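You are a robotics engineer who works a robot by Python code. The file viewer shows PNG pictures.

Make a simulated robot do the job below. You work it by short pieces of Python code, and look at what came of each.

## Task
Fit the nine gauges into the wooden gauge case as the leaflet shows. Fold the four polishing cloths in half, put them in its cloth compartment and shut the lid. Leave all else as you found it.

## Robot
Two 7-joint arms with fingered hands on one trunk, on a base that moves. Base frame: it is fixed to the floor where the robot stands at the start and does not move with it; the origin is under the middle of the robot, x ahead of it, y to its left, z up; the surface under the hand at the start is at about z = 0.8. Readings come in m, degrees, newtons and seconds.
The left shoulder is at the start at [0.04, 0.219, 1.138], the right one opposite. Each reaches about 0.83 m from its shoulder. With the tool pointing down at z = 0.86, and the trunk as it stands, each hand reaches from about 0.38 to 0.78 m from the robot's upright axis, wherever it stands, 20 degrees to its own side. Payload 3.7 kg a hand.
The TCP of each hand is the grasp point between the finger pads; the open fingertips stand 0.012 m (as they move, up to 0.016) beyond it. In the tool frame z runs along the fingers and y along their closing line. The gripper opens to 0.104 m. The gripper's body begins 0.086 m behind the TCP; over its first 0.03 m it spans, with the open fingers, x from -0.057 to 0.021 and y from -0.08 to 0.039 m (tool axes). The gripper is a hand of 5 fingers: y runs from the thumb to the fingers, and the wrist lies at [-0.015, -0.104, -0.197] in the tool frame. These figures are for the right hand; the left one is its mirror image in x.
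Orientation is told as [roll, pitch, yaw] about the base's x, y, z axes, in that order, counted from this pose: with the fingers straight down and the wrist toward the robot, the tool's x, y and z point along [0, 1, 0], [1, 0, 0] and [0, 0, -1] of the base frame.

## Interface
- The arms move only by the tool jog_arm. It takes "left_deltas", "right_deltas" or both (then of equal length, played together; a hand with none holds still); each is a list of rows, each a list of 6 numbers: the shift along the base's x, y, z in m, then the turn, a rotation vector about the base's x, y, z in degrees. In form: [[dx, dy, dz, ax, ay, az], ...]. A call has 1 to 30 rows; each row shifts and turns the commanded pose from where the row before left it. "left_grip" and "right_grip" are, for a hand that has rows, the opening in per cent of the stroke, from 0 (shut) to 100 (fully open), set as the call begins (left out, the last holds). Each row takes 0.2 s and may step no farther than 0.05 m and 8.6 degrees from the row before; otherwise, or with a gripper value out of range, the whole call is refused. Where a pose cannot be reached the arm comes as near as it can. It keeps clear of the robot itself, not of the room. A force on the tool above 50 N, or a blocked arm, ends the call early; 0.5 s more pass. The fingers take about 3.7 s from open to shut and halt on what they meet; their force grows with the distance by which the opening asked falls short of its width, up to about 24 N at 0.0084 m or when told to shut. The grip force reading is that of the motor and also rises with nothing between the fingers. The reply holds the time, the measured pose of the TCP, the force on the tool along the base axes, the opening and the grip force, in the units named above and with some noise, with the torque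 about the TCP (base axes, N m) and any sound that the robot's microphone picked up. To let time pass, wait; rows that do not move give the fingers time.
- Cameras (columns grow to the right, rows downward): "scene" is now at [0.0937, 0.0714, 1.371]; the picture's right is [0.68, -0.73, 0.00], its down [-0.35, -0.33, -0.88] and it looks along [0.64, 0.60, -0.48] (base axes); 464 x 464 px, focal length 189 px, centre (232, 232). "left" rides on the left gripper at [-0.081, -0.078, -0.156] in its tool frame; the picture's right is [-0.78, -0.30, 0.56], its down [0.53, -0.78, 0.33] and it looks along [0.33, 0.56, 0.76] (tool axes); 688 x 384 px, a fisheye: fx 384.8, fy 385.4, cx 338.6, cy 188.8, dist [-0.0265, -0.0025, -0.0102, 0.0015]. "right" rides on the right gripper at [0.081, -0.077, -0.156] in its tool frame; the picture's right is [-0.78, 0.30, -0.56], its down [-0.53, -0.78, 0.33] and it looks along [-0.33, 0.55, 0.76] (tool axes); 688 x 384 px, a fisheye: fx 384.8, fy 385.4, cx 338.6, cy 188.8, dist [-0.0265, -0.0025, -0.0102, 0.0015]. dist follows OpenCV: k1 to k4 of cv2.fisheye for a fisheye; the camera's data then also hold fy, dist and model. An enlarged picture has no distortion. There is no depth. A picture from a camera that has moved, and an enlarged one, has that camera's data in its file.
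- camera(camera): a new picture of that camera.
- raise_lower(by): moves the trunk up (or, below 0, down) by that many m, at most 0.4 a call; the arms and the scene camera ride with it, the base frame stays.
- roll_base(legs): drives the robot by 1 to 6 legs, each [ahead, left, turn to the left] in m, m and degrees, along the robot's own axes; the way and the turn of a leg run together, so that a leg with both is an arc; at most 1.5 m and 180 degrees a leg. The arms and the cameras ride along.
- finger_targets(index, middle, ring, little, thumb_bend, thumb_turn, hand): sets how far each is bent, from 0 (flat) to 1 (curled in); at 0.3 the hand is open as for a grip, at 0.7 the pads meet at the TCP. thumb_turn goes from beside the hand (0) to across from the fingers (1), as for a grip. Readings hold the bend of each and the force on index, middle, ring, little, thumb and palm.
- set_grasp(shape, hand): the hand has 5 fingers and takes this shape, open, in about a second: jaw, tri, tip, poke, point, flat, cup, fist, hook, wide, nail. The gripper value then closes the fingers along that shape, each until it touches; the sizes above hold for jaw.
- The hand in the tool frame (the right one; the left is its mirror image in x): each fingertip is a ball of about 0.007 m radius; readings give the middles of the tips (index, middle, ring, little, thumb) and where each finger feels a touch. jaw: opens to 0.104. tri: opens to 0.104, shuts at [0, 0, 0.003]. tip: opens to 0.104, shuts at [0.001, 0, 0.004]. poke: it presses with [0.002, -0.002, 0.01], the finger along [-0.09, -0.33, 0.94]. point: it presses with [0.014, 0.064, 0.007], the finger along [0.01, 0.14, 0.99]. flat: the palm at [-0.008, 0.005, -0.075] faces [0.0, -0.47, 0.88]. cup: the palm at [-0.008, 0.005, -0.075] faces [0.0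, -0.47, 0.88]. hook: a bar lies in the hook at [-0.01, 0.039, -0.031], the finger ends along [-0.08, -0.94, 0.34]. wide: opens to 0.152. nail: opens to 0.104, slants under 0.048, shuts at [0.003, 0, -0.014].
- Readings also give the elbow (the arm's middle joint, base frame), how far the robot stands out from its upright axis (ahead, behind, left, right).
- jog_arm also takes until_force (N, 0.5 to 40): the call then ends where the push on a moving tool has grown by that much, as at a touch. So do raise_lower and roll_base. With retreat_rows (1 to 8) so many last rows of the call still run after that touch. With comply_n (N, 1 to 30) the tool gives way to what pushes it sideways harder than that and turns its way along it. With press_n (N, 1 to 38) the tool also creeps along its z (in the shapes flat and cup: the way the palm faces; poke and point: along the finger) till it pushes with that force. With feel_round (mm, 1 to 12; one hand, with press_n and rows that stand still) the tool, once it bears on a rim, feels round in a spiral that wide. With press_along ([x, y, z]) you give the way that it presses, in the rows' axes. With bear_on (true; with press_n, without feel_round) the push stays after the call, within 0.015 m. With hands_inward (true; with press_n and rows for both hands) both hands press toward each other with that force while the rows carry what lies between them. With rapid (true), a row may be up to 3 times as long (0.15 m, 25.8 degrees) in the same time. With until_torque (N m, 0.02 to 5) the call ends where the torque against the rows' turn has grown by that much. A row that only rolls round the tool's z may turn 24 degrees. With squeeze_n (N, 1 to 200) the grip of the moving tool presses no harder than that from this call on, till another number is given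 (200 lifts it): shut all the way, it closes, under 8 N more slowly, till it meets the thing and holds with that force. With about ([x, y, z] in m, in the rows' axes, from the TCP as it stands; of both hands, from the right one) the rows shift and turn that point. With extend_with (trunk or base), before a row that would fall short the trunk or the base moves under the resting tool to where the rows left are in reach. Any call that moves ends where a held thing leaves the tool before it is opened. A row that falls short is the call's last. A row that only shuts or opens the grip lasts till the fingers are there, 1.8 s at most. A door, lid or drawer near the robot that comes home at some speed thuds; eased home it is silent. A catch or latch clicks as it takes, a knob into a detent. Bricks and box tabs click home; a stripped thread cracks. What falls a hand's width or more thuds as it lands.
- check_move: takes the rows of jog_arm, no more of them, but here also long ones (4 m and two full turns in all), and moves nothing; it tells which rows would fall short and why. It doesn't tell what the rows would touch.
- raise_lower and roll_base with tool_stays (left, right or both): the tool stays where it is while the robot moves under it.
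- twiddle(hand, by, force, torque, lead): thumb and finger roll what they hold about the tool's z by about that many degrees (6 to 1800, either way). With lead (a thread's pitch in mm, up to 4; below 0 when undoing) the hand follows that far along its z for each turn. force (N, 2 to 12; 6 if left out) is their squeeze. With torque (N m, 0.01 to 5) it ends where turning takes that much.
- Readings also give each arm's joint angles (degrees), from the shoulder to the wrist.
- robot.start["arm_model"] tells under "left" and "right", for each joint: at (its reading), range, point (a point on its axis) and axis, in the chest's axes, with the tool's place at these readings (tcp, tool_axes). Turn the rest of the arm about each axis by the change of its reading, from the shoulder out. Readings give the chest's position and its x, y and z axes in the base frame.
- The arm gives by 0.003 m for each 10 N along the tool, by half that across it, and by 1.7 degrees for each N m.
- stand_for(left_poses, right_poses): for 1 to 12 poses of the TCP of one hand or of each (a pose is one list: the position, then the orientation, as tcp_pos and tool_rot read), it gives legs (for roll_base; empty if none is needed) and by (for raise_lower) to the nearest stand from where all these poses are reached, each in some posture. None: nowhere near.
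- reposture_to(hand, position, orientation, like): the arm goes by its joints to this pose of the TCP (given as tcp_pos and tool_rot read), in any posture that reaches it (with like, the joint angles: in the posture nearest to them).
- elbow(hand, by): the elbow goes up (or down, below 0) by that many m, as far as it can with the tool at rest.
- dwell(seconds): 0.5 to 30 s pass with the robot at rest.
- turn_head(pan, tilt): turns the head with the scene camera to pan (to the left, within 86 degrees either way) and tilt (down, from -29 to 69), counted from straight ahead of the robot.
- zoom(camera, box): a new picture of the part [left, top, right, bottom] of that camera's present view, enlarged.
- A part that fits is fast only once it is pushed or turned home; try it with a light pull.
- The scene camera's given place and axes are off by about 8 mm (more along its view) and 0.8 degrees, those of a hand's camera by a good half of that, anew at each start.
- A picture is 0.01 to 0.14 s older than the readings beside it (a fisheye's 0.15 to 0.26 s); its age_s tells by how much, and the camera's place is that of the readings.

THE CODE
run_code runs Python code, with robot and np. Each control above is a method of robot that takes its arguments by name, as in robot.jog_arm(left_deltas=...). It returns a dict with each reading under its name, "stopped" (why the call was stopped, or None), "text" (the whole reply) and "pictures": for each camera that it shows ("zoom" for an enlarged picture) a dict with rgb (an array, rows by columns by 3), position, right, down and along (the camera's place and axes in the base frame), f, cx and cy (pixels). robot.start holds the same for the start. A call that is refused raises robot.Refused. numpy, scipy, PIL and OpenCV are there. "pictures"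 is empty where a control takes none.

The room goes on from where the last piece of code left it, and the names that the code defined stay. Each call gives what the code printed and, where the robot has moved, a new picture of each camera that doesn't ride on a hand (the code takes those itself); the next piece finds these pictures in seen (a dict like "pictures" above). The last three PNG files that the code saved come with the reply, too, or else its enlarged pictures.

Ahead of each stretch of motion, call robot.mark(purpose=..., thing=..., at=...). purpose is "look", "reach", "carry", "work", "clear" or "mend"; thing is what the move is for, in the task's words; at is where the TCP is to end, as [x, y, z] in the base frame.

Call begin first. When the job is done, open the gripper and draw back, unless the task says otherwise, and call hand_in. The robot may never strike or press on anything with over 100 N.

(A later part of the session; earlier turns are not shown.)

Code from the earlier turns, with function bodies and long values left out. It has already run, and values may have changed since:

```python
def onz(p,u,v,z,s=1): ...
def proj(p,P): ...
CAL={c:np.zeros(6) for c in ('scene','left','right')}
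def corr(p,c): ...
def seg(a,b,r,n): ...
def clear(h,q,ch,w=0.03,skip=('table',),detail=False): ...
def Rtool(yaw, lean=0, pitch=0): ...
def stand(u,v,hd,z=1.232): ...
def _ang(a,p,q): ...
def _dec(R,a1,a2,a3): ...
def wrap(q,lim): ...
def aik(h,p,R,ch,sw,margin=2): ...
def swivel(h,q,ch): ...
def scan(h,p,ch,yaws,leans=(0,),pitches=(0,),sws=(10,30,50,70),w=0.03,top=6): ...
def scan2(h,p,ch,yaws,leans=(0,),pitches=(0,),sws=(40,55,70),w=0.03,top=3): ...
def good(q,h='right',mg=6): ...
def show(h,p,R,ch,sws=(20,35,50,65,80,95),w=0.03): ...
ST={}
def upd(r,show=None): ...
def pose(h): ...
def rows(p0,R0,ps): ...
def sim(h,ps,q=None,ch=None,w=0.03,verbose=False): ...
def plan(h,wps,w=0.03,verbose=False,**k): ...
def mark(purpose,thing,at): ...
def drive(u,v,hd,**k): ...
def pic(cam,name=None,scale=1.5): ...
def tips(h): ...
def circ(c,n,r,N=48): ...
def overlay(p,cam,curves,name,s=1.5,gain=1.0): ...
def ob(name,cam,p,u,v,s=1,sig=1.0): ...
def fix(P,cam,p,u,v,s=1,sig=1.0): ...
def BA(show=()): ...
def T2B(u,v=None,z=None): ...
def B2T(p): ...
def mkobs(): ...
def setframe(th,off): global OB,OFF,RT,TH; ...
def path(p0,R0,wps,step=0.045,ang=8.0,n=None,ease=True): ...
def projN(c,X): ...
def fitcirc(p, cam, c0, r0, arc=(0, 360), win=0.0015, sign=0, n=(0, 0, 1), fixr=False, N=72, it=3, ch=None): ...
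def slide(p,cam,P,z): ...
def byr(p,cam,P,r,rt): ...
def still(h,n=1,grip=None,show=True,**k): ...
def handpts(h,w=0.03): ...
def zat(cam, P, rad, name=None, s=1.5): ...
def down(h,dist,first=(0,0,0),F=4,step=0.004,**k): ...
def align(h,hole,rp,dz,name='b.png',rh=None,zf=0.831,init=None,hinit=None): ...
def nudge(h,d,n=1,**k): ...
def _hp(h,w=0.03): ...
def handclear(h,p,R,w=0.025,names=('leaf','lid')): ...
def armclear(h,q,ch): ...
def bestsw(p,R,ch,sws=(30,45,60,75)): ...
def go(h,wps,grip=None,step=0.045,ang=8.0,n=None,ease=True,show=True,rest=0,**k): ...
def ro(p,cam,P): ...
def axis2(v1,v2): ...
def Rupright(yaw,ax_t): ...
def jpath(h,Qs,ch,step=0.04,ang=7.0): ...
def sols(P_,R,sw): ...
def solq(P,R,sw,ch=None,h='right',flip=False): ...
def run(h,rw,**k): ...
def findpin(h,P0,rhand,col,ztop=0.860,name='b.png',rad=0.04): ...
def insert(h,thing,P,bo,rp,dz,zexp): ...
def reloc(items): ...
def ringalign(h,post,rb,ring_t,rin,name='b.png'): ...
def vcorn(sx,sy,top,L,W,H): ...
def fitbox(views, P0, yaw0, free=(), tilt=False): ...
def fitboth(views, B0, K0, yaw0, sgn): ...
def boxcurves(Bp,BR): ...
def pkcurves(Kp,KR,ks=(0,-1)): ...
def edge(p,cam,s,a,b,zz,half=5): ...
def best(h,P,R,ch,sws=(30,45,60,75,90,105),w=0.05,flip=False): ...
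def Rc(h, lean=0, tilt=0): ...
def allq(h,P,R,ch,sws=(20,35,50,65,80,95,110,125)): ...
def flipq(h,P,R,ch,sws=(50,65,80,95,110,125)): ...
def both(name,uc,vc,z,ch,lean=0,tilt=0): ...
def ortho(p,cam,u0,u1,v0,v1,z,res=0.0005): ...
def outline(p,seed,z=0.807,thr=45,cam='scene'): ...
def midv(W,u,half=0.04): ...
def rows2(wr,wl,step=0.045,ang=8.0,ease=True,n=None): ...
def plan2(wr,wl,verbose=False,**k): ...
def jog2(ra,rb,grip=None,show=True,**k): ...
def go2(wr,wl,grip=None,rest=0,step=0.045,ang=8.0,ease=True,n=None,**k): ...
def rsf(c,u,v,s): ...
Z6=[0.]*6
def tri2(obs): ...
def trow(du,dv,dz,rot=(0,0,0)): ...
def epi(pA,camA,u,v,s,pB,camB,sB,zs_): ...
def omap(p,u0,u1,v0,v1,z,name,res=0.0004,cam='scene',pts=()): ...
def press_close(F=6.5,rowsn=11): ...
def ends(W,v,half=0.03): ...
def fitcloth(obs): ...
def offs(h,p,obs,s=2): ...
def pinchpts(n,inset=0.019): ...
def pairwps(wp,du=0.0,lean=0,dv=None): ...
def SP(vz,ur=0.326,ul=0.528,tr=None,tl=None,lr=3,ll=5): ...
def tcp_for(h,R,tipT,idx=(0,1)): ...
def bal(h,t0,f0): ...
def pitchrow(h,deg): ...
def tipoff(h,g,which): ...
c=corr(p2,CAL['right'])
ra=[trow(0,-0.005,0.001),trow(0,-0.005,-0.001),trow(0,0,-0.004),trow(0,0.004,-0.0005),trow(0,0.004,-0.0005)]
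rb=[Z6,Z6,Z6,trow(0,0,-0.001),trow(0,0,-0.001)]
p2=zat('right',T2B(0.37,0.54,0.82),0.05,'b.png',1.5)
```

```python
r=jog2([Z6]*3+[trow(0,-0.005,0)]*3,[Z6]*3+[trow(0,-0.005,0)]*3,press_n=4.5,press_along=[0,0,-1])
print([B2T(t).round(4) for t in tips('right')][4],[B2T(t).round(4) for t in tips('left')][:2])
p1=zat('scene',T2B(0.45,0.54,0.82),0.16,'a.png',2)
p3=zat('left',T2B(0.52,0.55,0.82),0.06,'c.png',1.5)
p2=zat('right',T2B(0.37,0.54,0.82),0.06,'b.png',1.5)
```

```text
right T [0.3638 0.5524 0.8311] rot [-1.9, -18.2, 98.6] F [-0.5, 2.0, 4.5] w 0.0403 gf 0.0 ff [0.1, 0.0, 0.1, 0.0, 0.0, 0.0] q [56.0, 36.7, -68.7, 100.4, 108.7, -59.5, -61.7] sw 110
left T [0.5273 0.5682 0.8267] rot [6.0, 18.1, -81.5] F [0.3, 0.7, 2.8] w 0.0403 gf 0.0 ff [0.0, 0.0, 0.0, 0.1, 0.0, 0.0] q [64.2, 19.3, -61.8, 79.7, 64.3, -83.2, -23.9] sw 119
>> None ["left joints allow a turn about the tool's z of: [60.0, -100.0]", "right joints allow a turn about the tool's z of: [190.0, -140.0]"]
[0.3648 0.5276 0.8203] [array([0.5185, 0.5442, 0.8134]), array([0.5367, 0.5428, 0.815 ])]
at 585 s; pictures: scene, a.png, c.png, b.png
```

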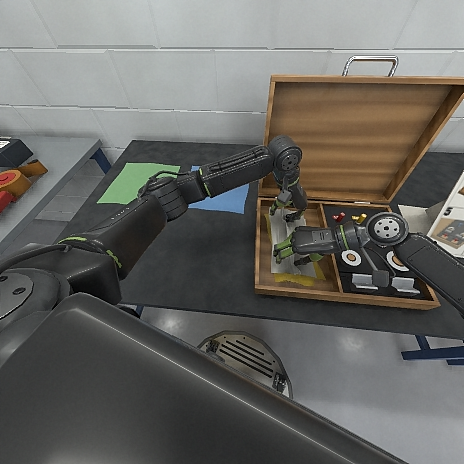

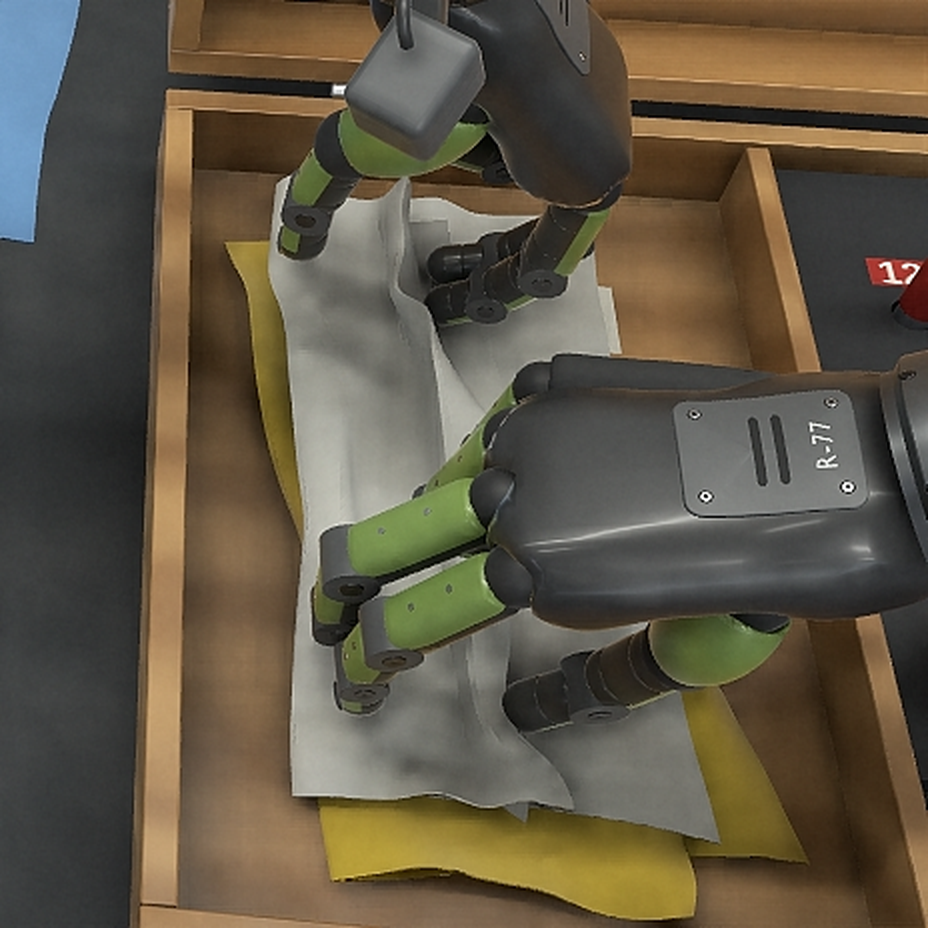

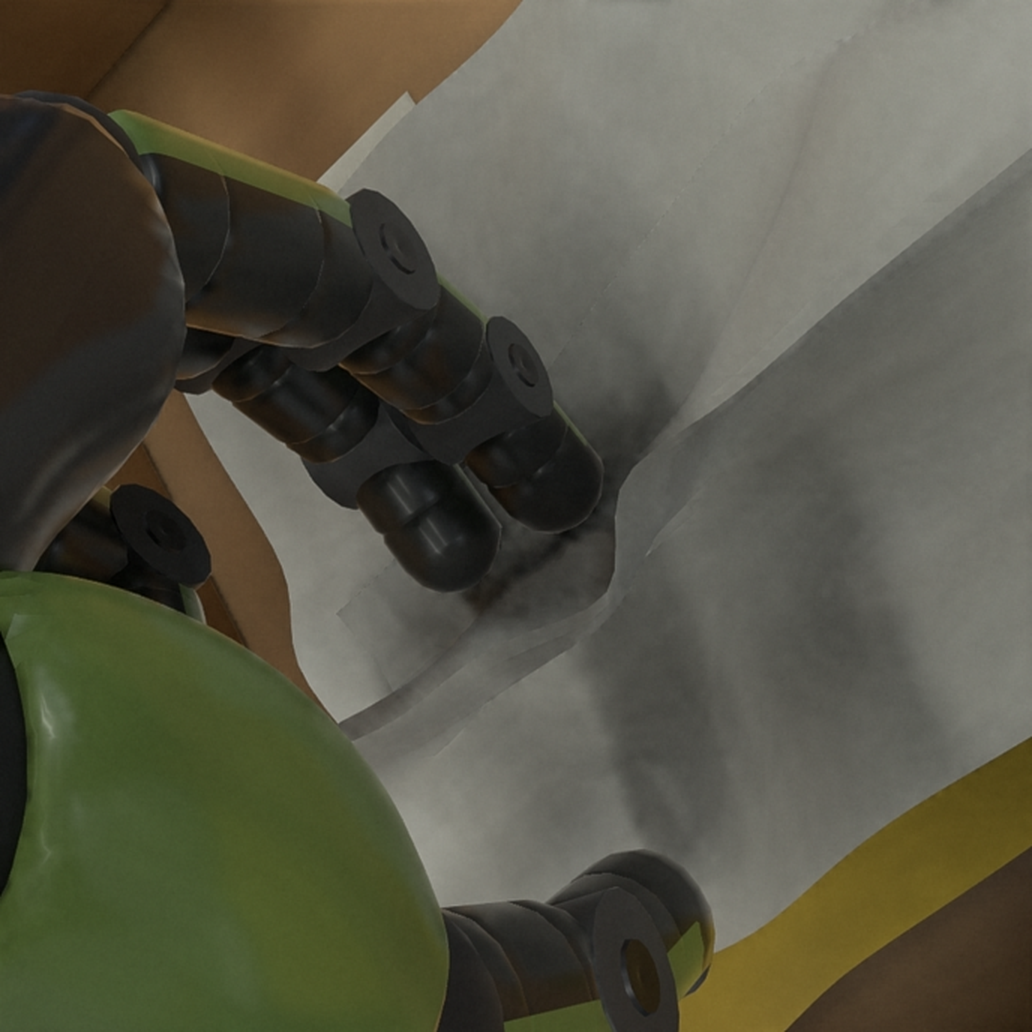

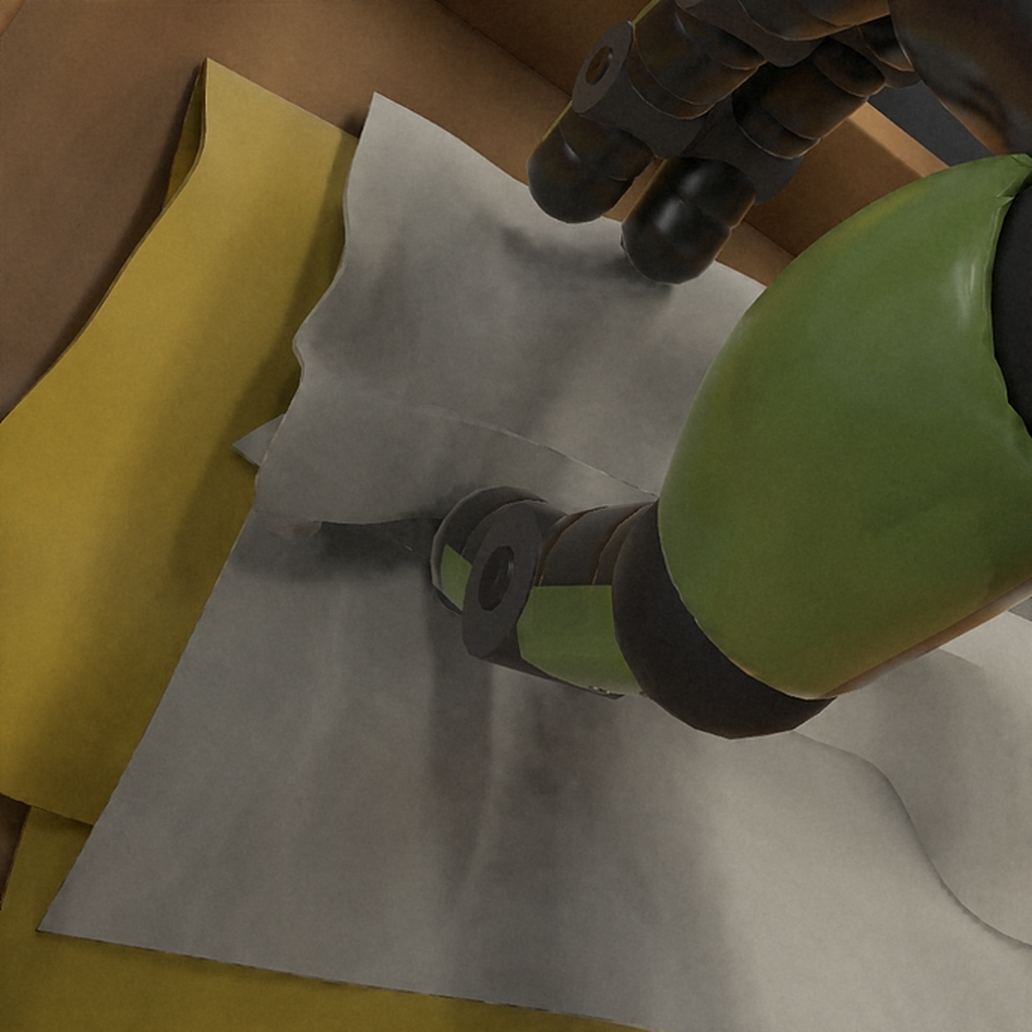

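```python
c=corr(p3,CAL['left'])
for x,y in [(720,950),(830,865),(1030,738)]: print('fold',(x,y),B2T(onz(c,x,y,0.816,1.5)))
for x,y in [(338,612),(570,335),(700,165)]: print('hem',(x,y),B2T(onz(c,x,y,0.810,1.5)))
for x,y in [(410,100),(520,0),(330,195)]: print('lower hem',(x,y),B2T(onz(c,x,y,0.808,1.5)))
c=corr(p2,CAL['right'])
for x,y in [(375,95),(520,180),(760,280)]: print('fold',(x,y),B2T(onz(c,x,y,0.82,1.5)))
for x,y in [(233,447),(420,560),(800,735),(880,775),(960,905),(38,930),(500,1003)]: print('hem',(x,y),B2T(onz(c,x,y,0.816,1.5)))
print(ST['left_torque'],ST['right_torque'],ST['left_wrist_force'],ST['right_wrist_force'])
print([B2T(t).round(4) for t in tips('right')],[B2T(t).round(4) for t in tips('left')])
```

```text
fold (720, 950) [0.5287 0.6098 0.816 ]
fold (830, 865) [0.5103 0.607  0.816 ]
fold (1030, 738) [0.4818 0.6051 0.816 ]
hem (338, 612) [0.5614 0.5451 0.81  ]
hem (570, 335) [0.5066 0.5335 0.81  ]
hem (700, 165) [0.4789 0.5263 0.81  ]
lower hem (410, 100) [0.5101 0.4888 0.808 ]
lower hem (520, 0) [0.4878 0.4892 0.808 ]
lower hem (330, 195) [0.5294 0.4914 0.808 ]
fold (375, 95) [0.3298 0.5892 0.82  ]
fold (520, 180) [0.3565 0.5922 0.82  ]
fold (760, 280) [0.4076 0.6077 0.82  ]
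hem (233, 447) [0.3301 0.5258 0.816 ]
hem (420, 560) [0.3571 0.5246 0.816 ]
hem (800, 735) [0.4219 0.5297 0.816 ]
hem (880, 775) [0.4382 0.5305 0.816 ]
hem (960, 905) [0.4539 0.5177 0.816 ]
hem (38, 930) [0.3293 0.4719 0.816 ]
hem (500, 1003) [0.3784 0.4813 0.816 ]
[0.06, 0.12, 0.01] [-0.13, -0.06, -0.01] [0.3, 0.7, 2.8] [-0.5, 2.0, 4.5]
[array([0.3542, 0.579 , 0.8358]), array([0.3717, 0.5787, 0.8358]), array([0.3863, 0.5285, 0.8826]), array([0.3994, 0.525 , 0.8885]), array([0.3648, 0.5276, 0.8203])] [array([0.5185, 0.5442, 0.8134]), array([0.5367, 0.5428, 0.815 ]), array([0.5468, 0.5566, 0.8843]), array([0.5565, 0.5569, 0.8922]), array([0.5281, 0.5966, 0.833 ])]
at 585 s; pictures: none, as the robot has not moved
```

```python
ab=np.mean(tips('left')[:2],0)-pose('left')[0]
mark('mend','white polishing cloth',T2B(0.528,0.55,0.82))
r=upd(robot.jog_arm(left_deltas=[trow(0,0,0,(-4,0,0)),trow(0,0,0,(-6,0,0)),trow(0,0,0,(-6,0,0)),trow(0,0,0,(-4,0,0)),Z6,Z6],about=[float(x) for x in ab],press_n=7,press_along=[0,0,-1]),'l')
print([B2T(t).round(4) for t in tips('left')],bal('left',np.zeros(3),np.array([0.7,-0.3,1.4])),ST['left_torque'])
p3=zat('left',T2B(0.52,0.56,0.82),0.07,'c.png',1.5)
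```

```text
left T [0.5282 0.5717 0.8188] rot [5.9, -2.1, -81.4] F [-0.3, 1.4, 7.6] w 0.0409 gf 0.1 ff [0.0, 0.0, 0.0, 0.0, 0.0, 0.0] q [52.8, 28.6, -52.6, 88.3, 70.2, -66.7, -30.8] sw 124
>> None ["left joints allow a turn about the tool's z of: [130.0, -130.0]"]
[array([0.52  , 0.5437, 0.8145]), array([0.5376, 0.5438, 0.8166]), array([0.5478, 0.5808, 0.8768]), array([0.5575, 0.5838, 0.8842]), array([0.529 , 0.6006, 0.8149])] (0.0008, -0.0211, 6.3) [0.14, 0.02, 0.08]
at 587 s; pictures: scene, c.png
```

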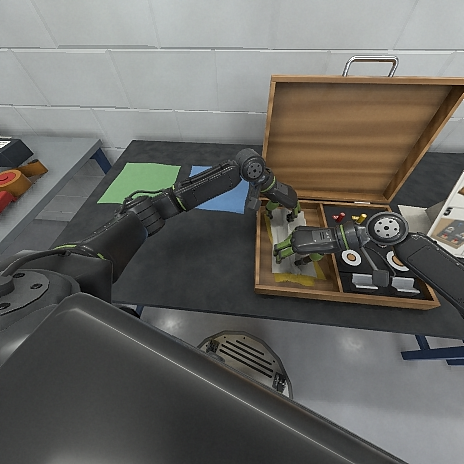

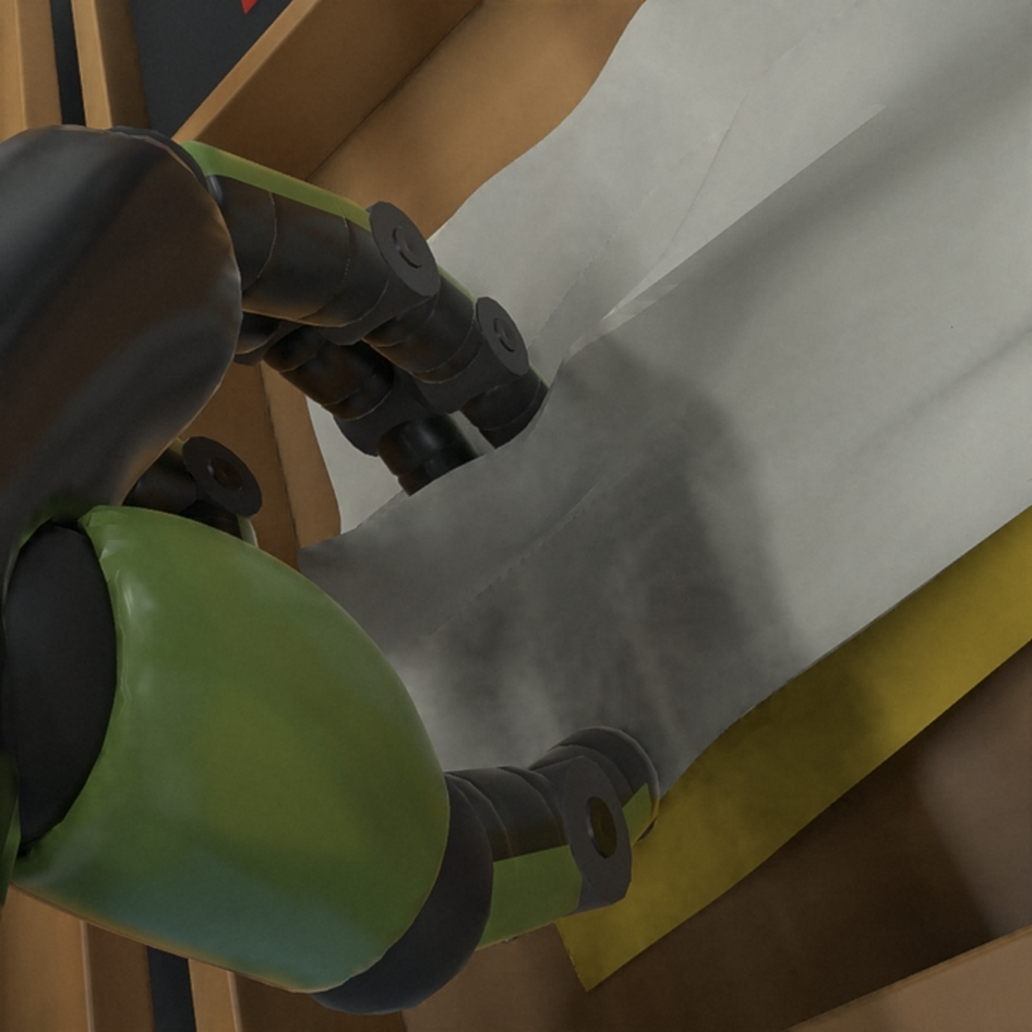

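```python
c=corr(p3,CAL['left'])
for x,y in [(660,790),(720,735),(800,670),(1030,512)]: print('fold',(x,y),B2T(onz(c,x,y,0.811,1.5)),B2T(onz(c,x,y,0.816,1.5)))
print((proj(c,tips('left')[4])+.5)*1.5,(proj(c,tips('left')[4]-[0,0,0.007])+.5)*1.5)
p1=zat('scene',T2B(0.53,0.56,0.82),0.06,'a.png',2)
```

```text
fold (660, 790) [0.5192 0.6095 0.811 ] [0.5162 0.6108 0.816 ]
fold (720, 735) [0.5074 0.6067 0.811 ] [0.5048 0.6082 0.816 ]
fold (800, 670) [0.4928 0.6042 0.811 ] [0.4908 0.6057 0.816 ]
fold (1030, 512) [0.4573 0.6007 0.811 ] [0.4565 0.6023 0.816 ]
[571.7239 755.6237] [599.9208 757.8482]
at 587 s; pictures: a.png
```

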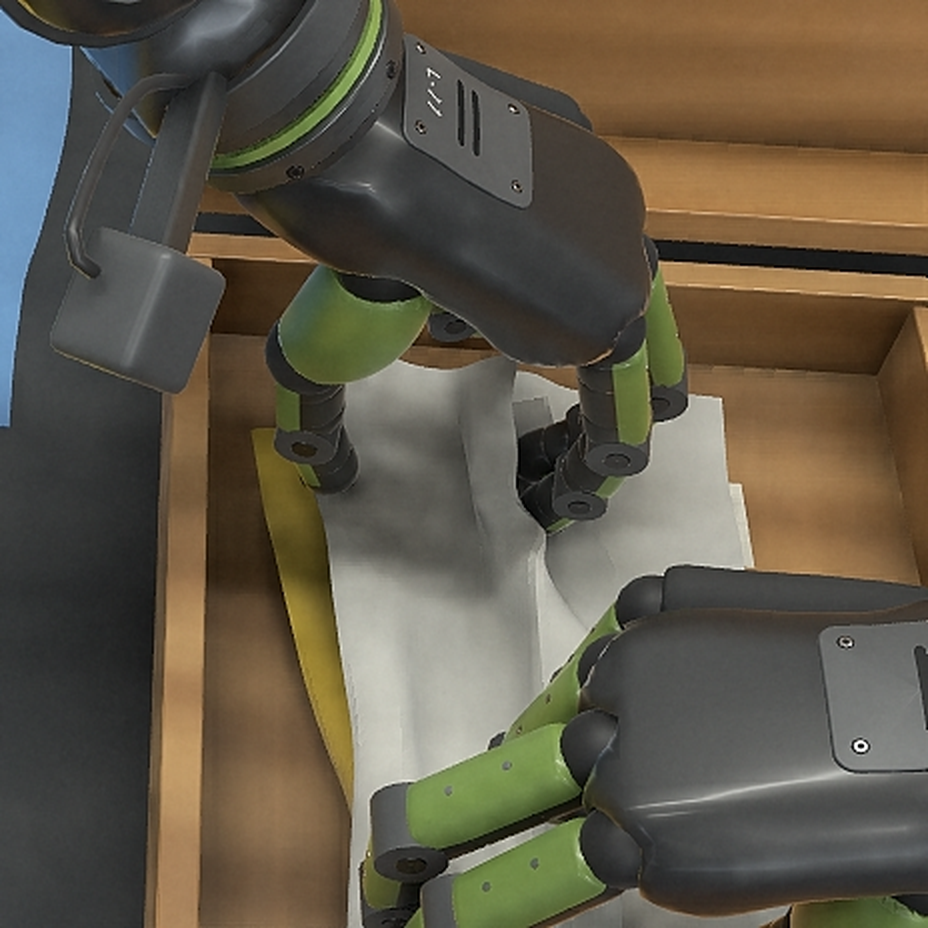

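```python
r=upd(robot.jog_arm(left_deltas=[trow(0,-0.0026,0)]*4,left_grip=60.0,press_n=8,press_along=[0,0,-1]),'l')
print([B2T(t).round(4) for t in tips('left')],bal('left',np.zeros(3),np.array([0.7,-0.3,1.4])),ST['left_torque'])
p3=zat('left',T2B(0.52,0.55,0.82),0.07,'c.png',1.5)
p1=zat('scene',T2B(0.53,0.56,0.82),0.06,'a.png',2)
```

```text
left T [0.5282 0.56   0.8181] rot [5.9, -2.1, -81.4] F [0.5, 0.2, 7.7] w 0.0495 gf 4.6 ff [0.1, 0.0, 0.0, 0.0, 0.0, 0.1] q [53.5, 26.8, -53.1, 86.8, 69.4, -66.5, -30.3] sw 124
>> None ["left joints allow a turn about the tool's z of: [110.0, -130.0]"]
[array([0.5199, 0.5238, 0.8144]), array([0.5369, 0.5292, 0.817 ]), array([0.547 , 0.5686, 0.879 ]), array([0.5566, 0.5696, 0.8872]), array([0.5292, 0.5866, 0.815 ])] (-0.0191, 0.0051, 6.3) [-0.05, 0.11, 0.03]
at 588 s; pictures: scene, c.png, a.png
```

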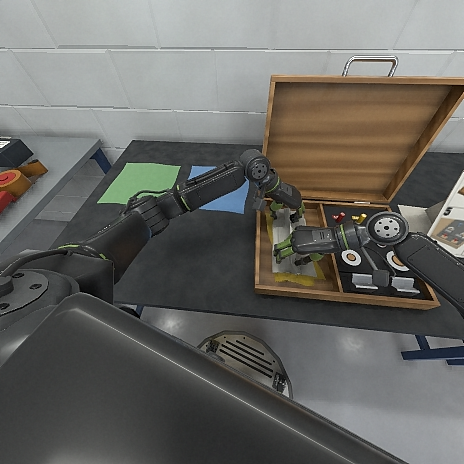

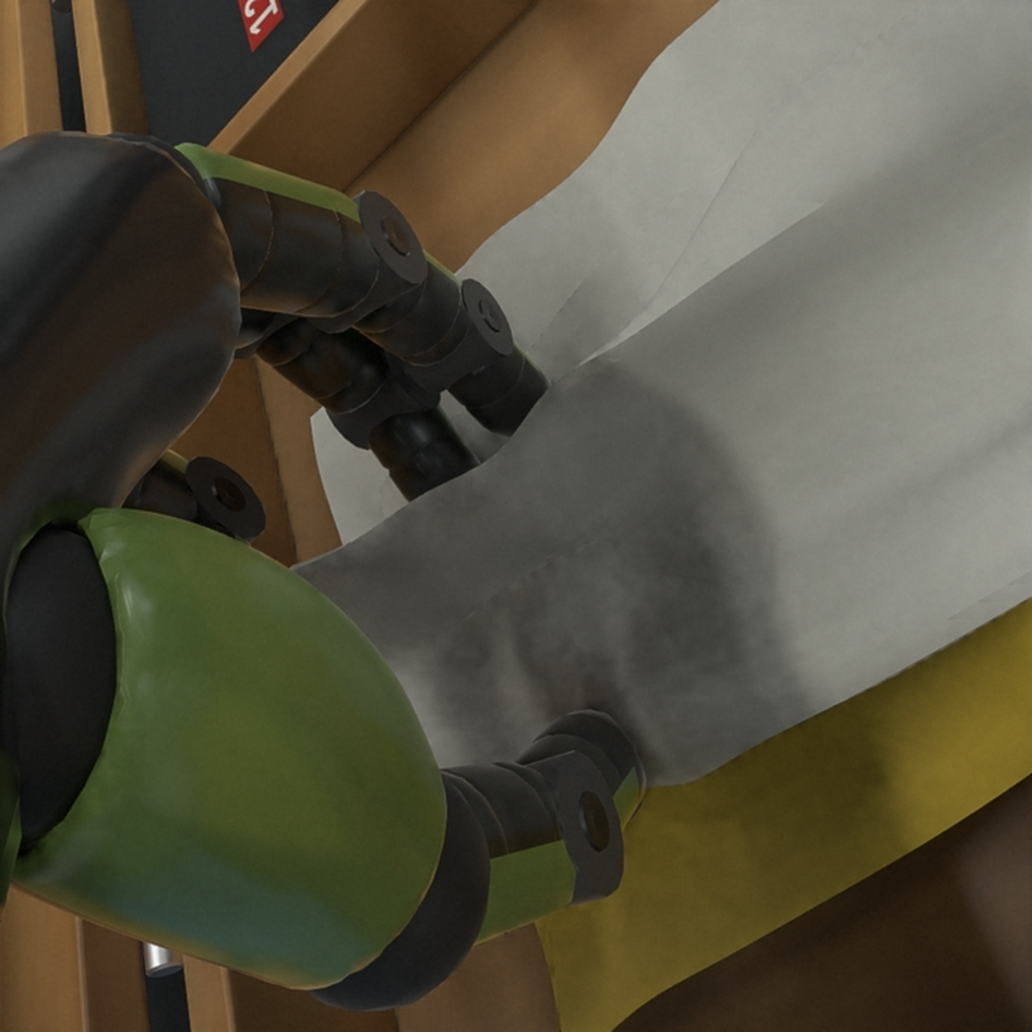

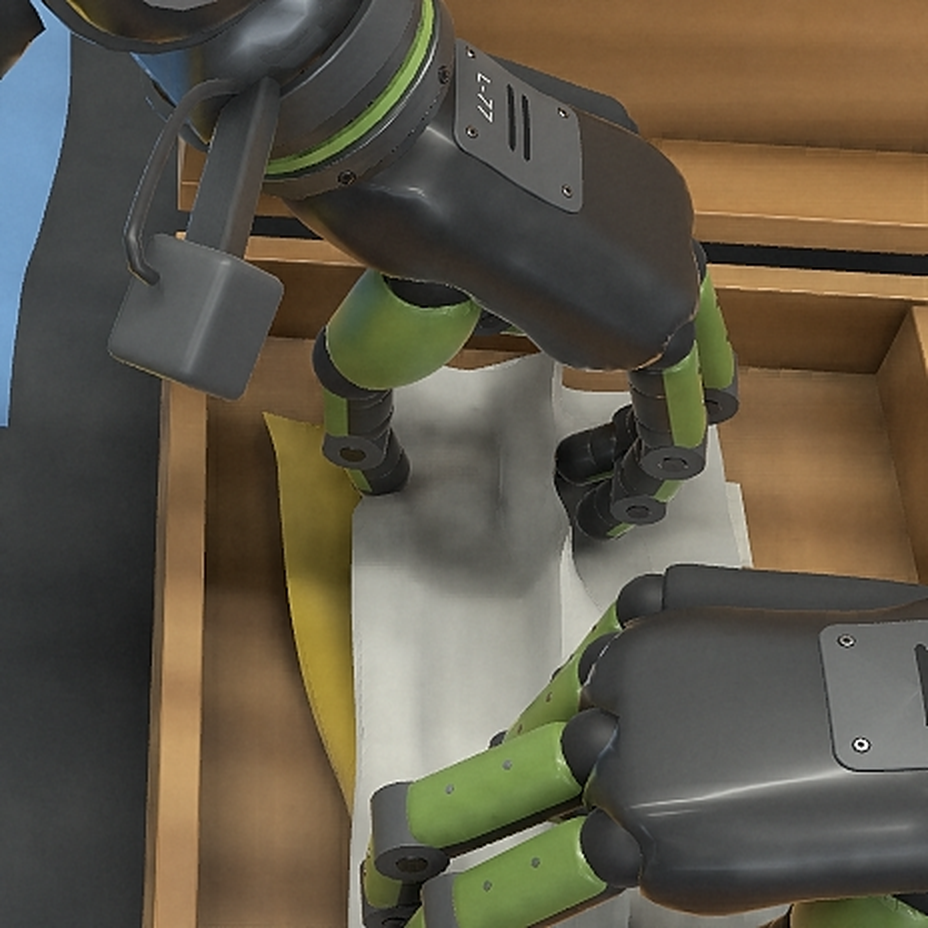

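```python
p3=zat('left',T2B(0.545,0.515,0.815),0.035,'c.png',1.5)
p1=zat('scene',T2B(0.55,0.52,0.82),0.03,'a.png',2)
p2=zat('right',T2B(0.50,0.51,0.82),0.08,'b.png',1.5)
```

```text
at 588 s; pictures: c.png, a.png, b.png
```

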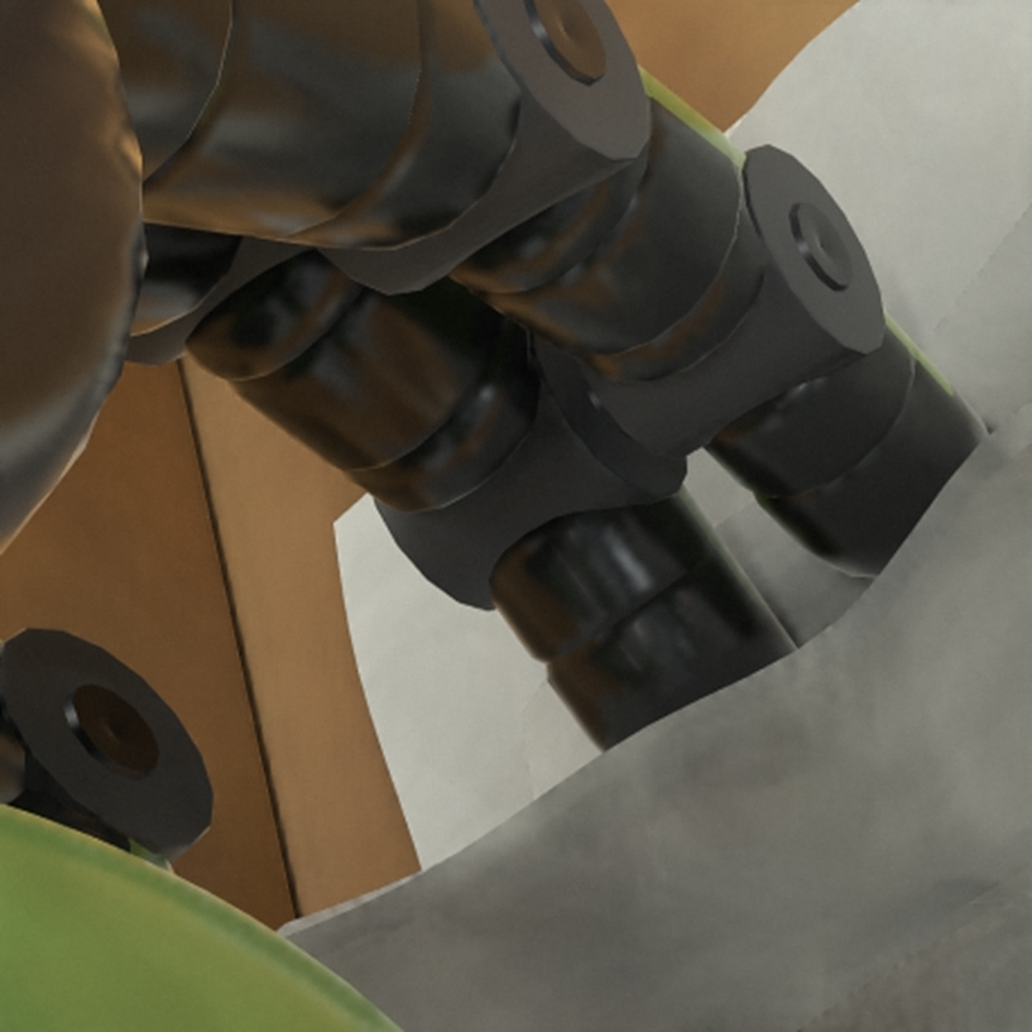

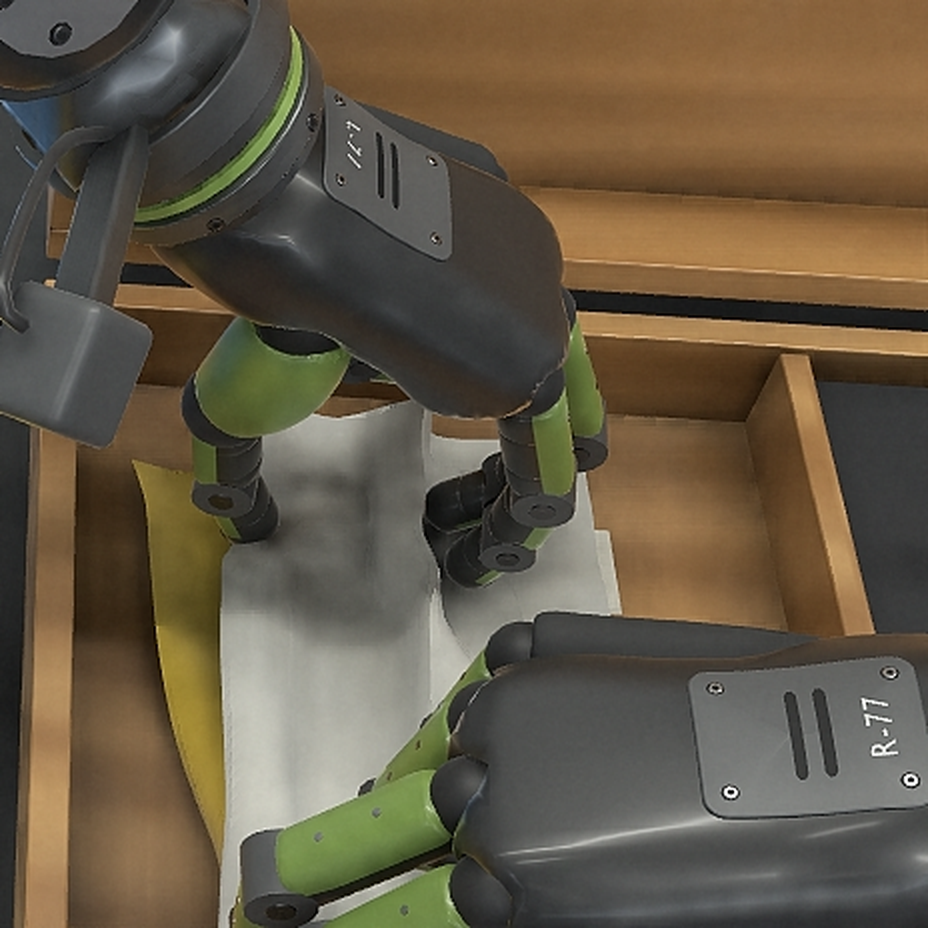

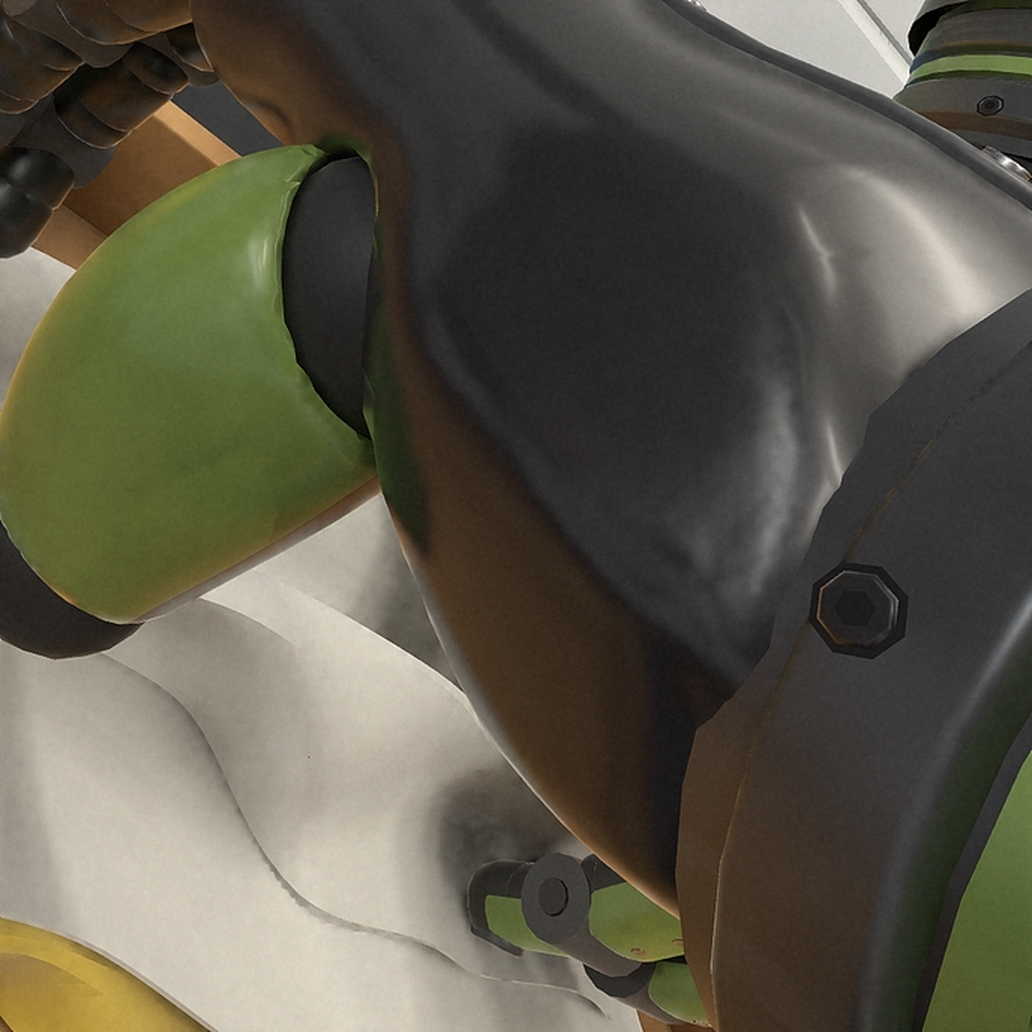

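```python
c=corr(p3,CAL['left'])
for n,x,y in [('lower corner',333,523),('top corner',522,712),('top hem',715,525),('top hem',1000,240),('lower hem',800,45)]: print(n,B2T(onz(c,x,y,0.809,1.5)))
c=corr(p2,CAL['right'])
for x,y in [(190,710),(260,860),(330,920),(430,945),(480,978),(605,1015)]: print('hem',B2T(onz(c,x,y,0.816,1.5)))
```

```text
lower corner [0.5693 0.4979 0.809 ]
top corner [0.5555 0.5239 0.809 ]
top hem [0.5349 0.5211 0.809 ]
top hem [0.5066 0.5168 0.809 ]
lower hem [0.5156 0.491  0.809 ]
hem [0.4405 0.5278 0.816 ]
hem [0.4554 0.5094 0.816 ]
hem [0.4717 0.5056 0.816 ]
hem [0.4987 0.5097 0.816 ]
hem [0.5123 0.5085 0.816 ]
hem [0.5526 0.5134 0.816 ]
at 588 s; pictures: none, as the robot has not moved
```

```python
r=upd(robot.jog_arm(left_deltas=[Z6]*4,left_grip=78.0,press_n=7,press_along=[0,0,-1]),'l')
print([B2T(t).round(4) for t in tips('left')],bal('left',np.zeros(3),np.array([0.7,-0.3,1.4])),ST['left_torque'])
p3=zat('left',T2B(0.53,0.545,0.82),0.07,'c.png',1.5)
p1=zat('scene',T2B(0.53,0.56,0.82),0.06,'a.png',2)
p2=zat('right',T2B(0.50,0.51,0.82),0.08,'b.png',1.5)
```

```text
left T [0.5284 0.5608 0.8186] rot [6.0, -1.7, -81.3] F [-0.4, 1.3, 9.0] w 0.0749 gf 3.0 ff [0.1, 0.1, 0.0, 0.1, 0.1, 0.1] q [53.6, 26.8, -53.2, 86.8, 69.2, -66.8, -30.2] sw 124
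>> None ["left joints allow a turn about the tool's z of: [110.0, -130.0]"]
[array([0.5215, 0.52  , 0.8141]), array([0.5377, 0.5207, 0.8158]), array([0.5463, 0.5705, 0.8817]), array([0.5569, 0.5708, 0.8888]), array([0.5293, 0.6019, 0.8142])] (-0.0077, -0.0415, 7.7) [0.32, 0.11, 0.03]
at 590 s; pictures: scene, c.png, a.png, b.png
```

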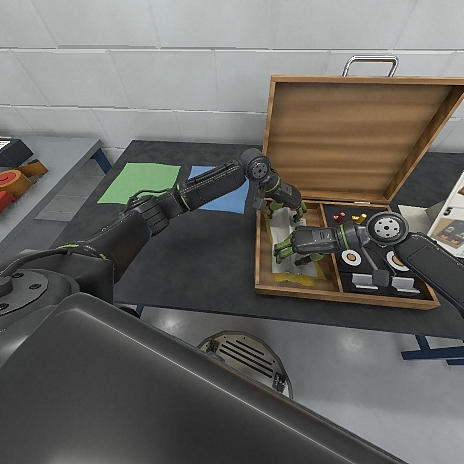

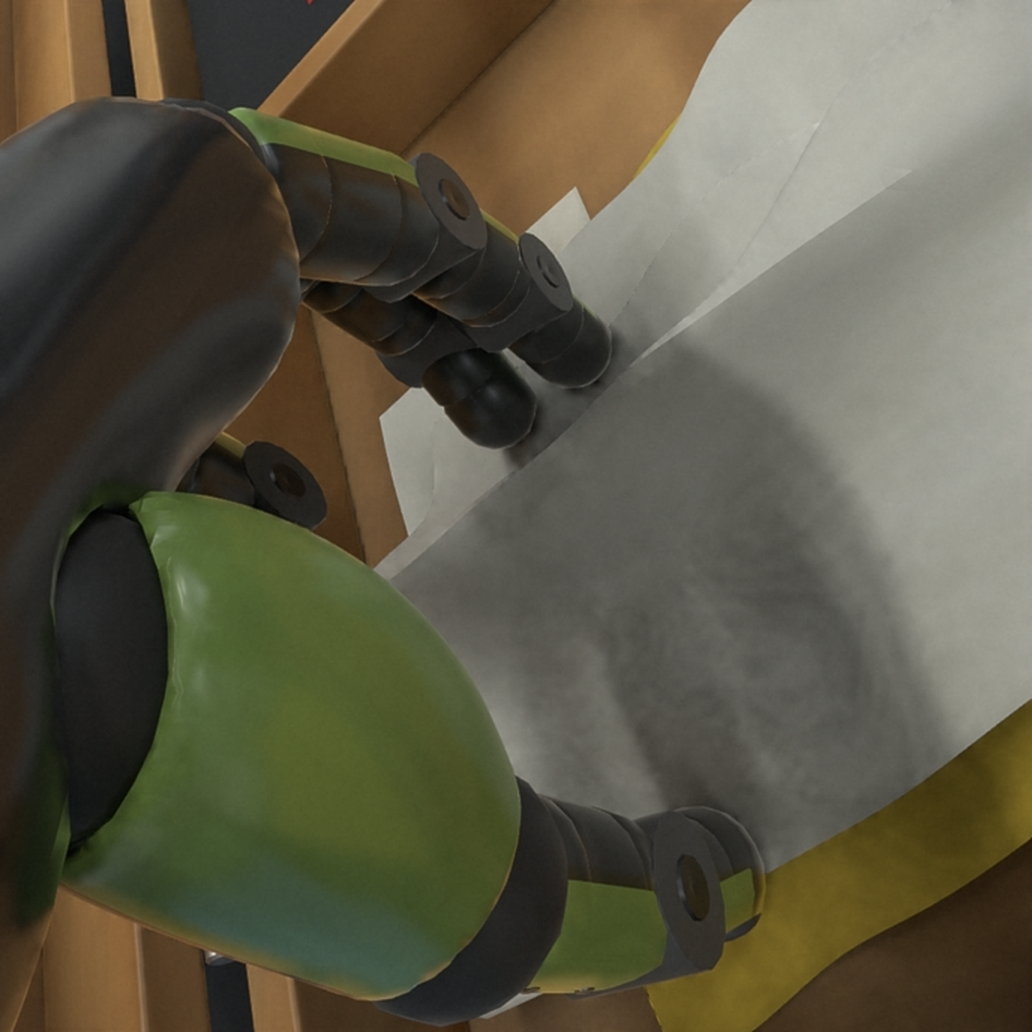

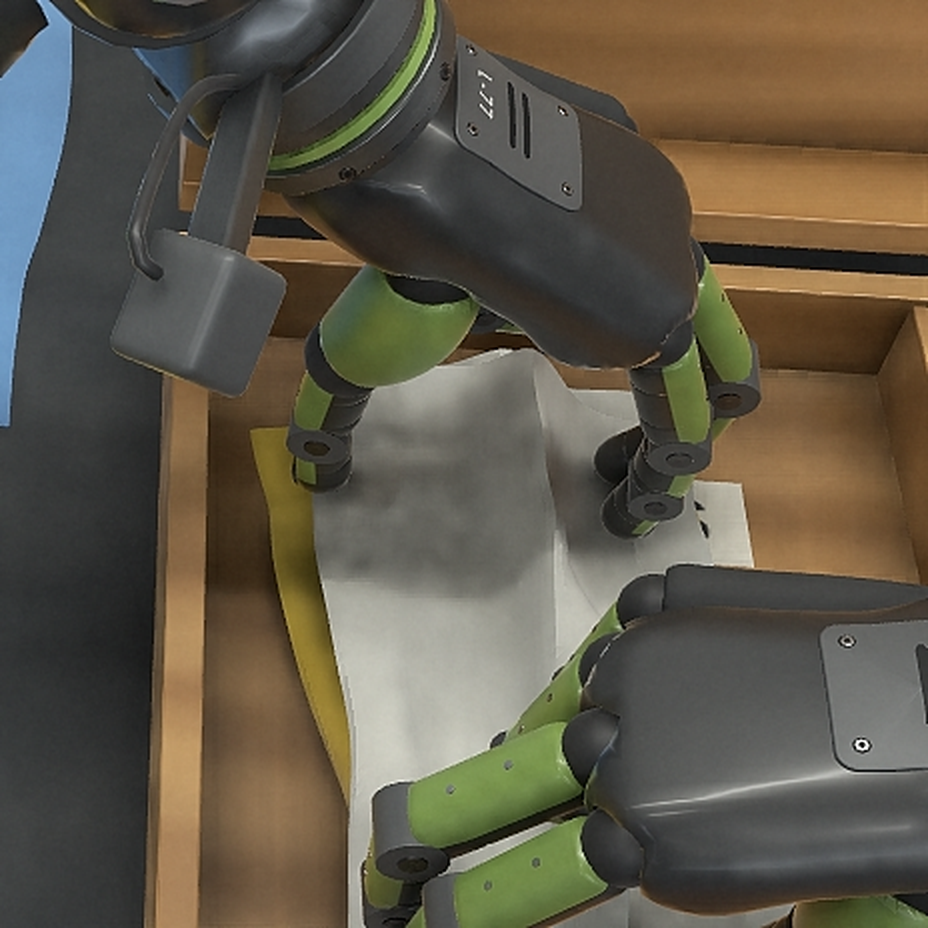

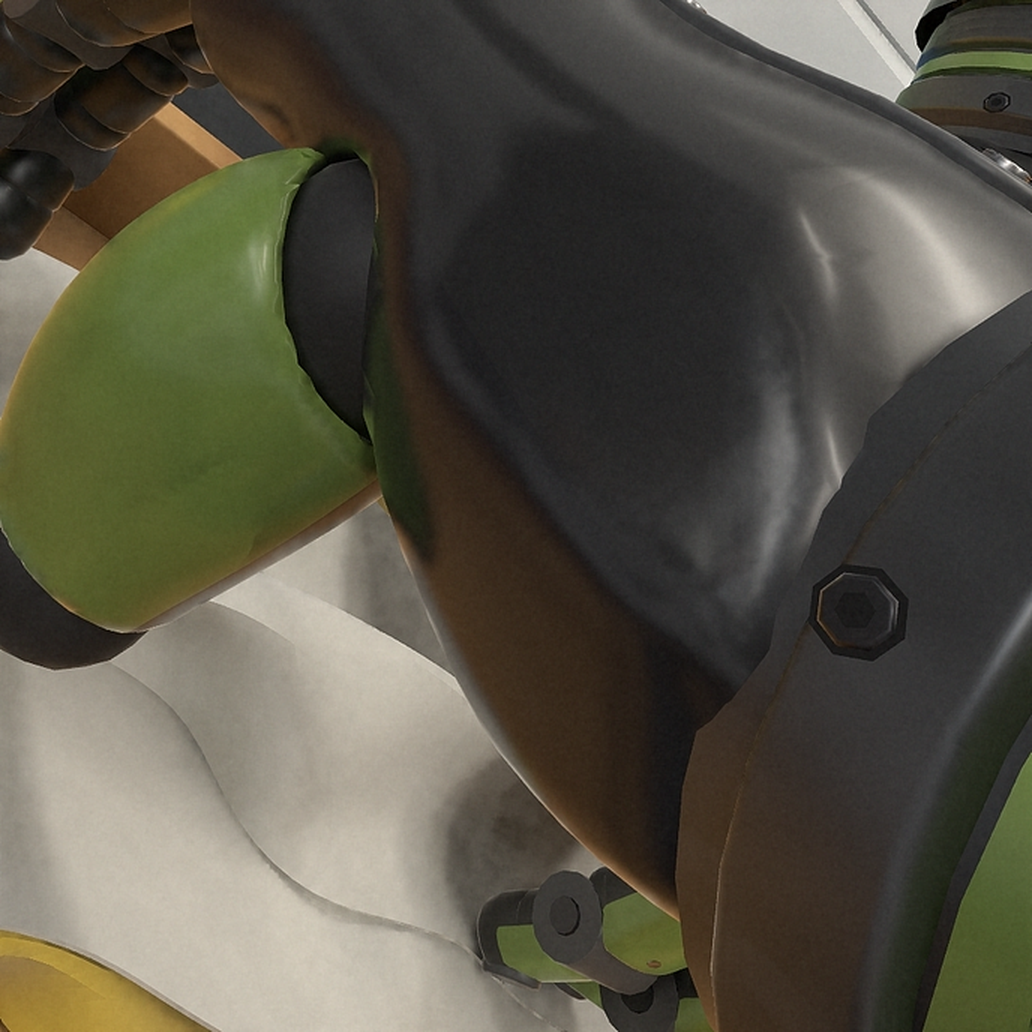

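```python
c=corr(p3,CAL['left'])
for n,x,y in [('lower corner',380,417),('top corner',430,455),('top hem',620,315),('top hem',700,190),('lower hem',590,220),('lower hem',690,100)]: print(n,B2T(onz(c,x,y,0.809,1.5)))
p3=zat('left',T2B(0.545,0.515,0.815),0.035,'c.png',1.5)
```

```text
lower corner [0.5689 0.5049 0.809 ]
top corner [0.5587 0.5203 0.809 ]
top hem [0.5107 0.5216 0.809 ]
top hem [0.4882 0.5109 0.809 ]
lower hem [0.5094 0.5002 0.809 ]
lower hem [0.4827 0.4935 0.809 ]
at 590 s; pictures: c.png
```

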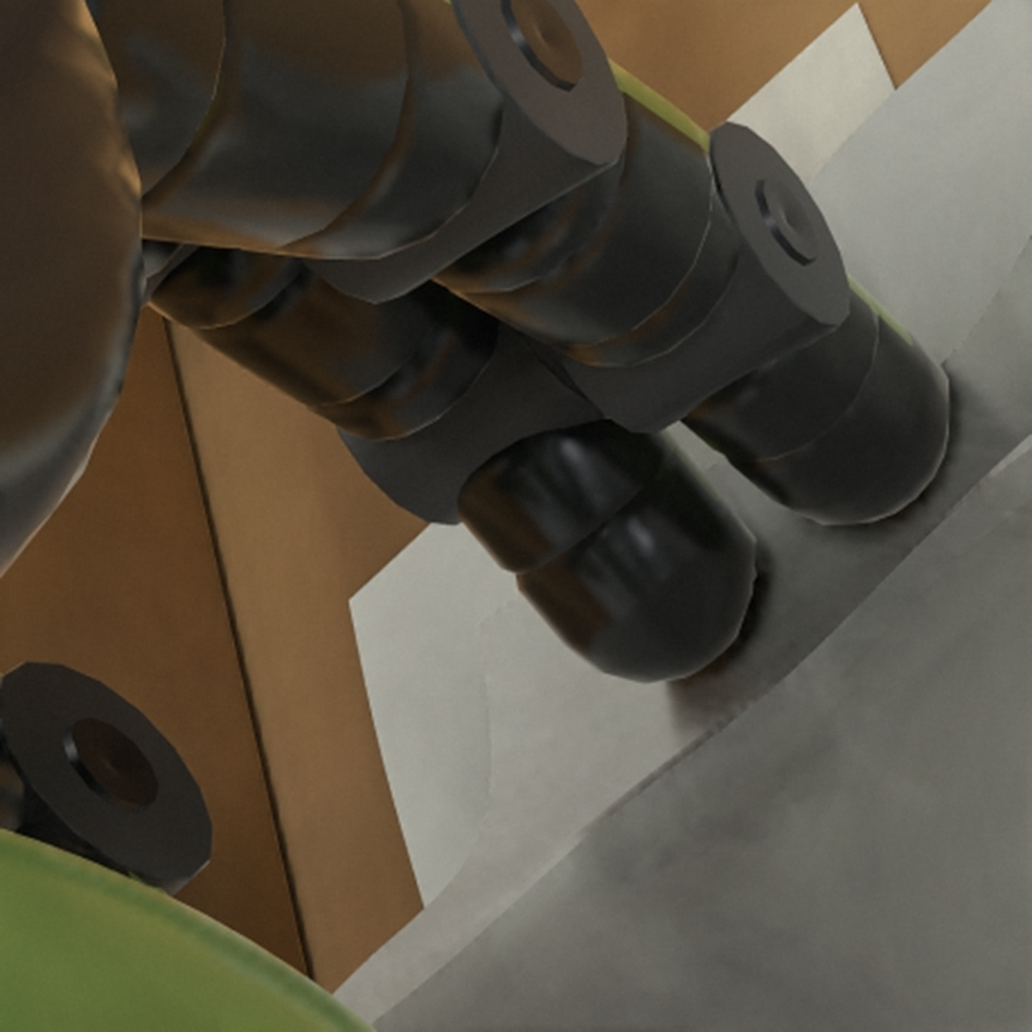

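```python
mark('mend','white polishing cloth',T2B(0.37,0.53,0.85))
r=upd(robot.jog_arm(right_deltas=[trow(0,0,0.006),trow(0.003,-0.006,0.009),trow(0.004,-0.012,0.003)]),'r')
print([B2T(t).round(4) for t in tips('right')])
p1=zat('scene',T2B(0.37,0.53,0.82),0.06,'a.png',2)
p2=zat('right',T2B(0.36,0.53,0.82),0.05,'b.png',1.5)
```

```text
right T [0.3716 0.5329 0.8471] rot [-1.8, -18.2, 98.5] F [-0.3, 0.3, 0.3] w 0.0406 gf 0.0 ff [0.0, 0.0, 0.0, 0.1, 0.1, 0.0] q [57.4, 37.8, -66.6, 98.9, 111.3, -62.8, -62.9] sw 110
>> None ["right joints allow a turn about the tool's z of: [190.0, -140.0]"]
[array([0.3621, 0.5596, 0.8519]), array([0.3796, 0.5593, 0.8518]), array([0.3942, 0.509 , 0.8986]), array([0.4073, 0.5055, 0.9045]), array([0.3719, 0.5066, 0.835 ])]
at 591 s; pictures: scene, a.png, b.png
```

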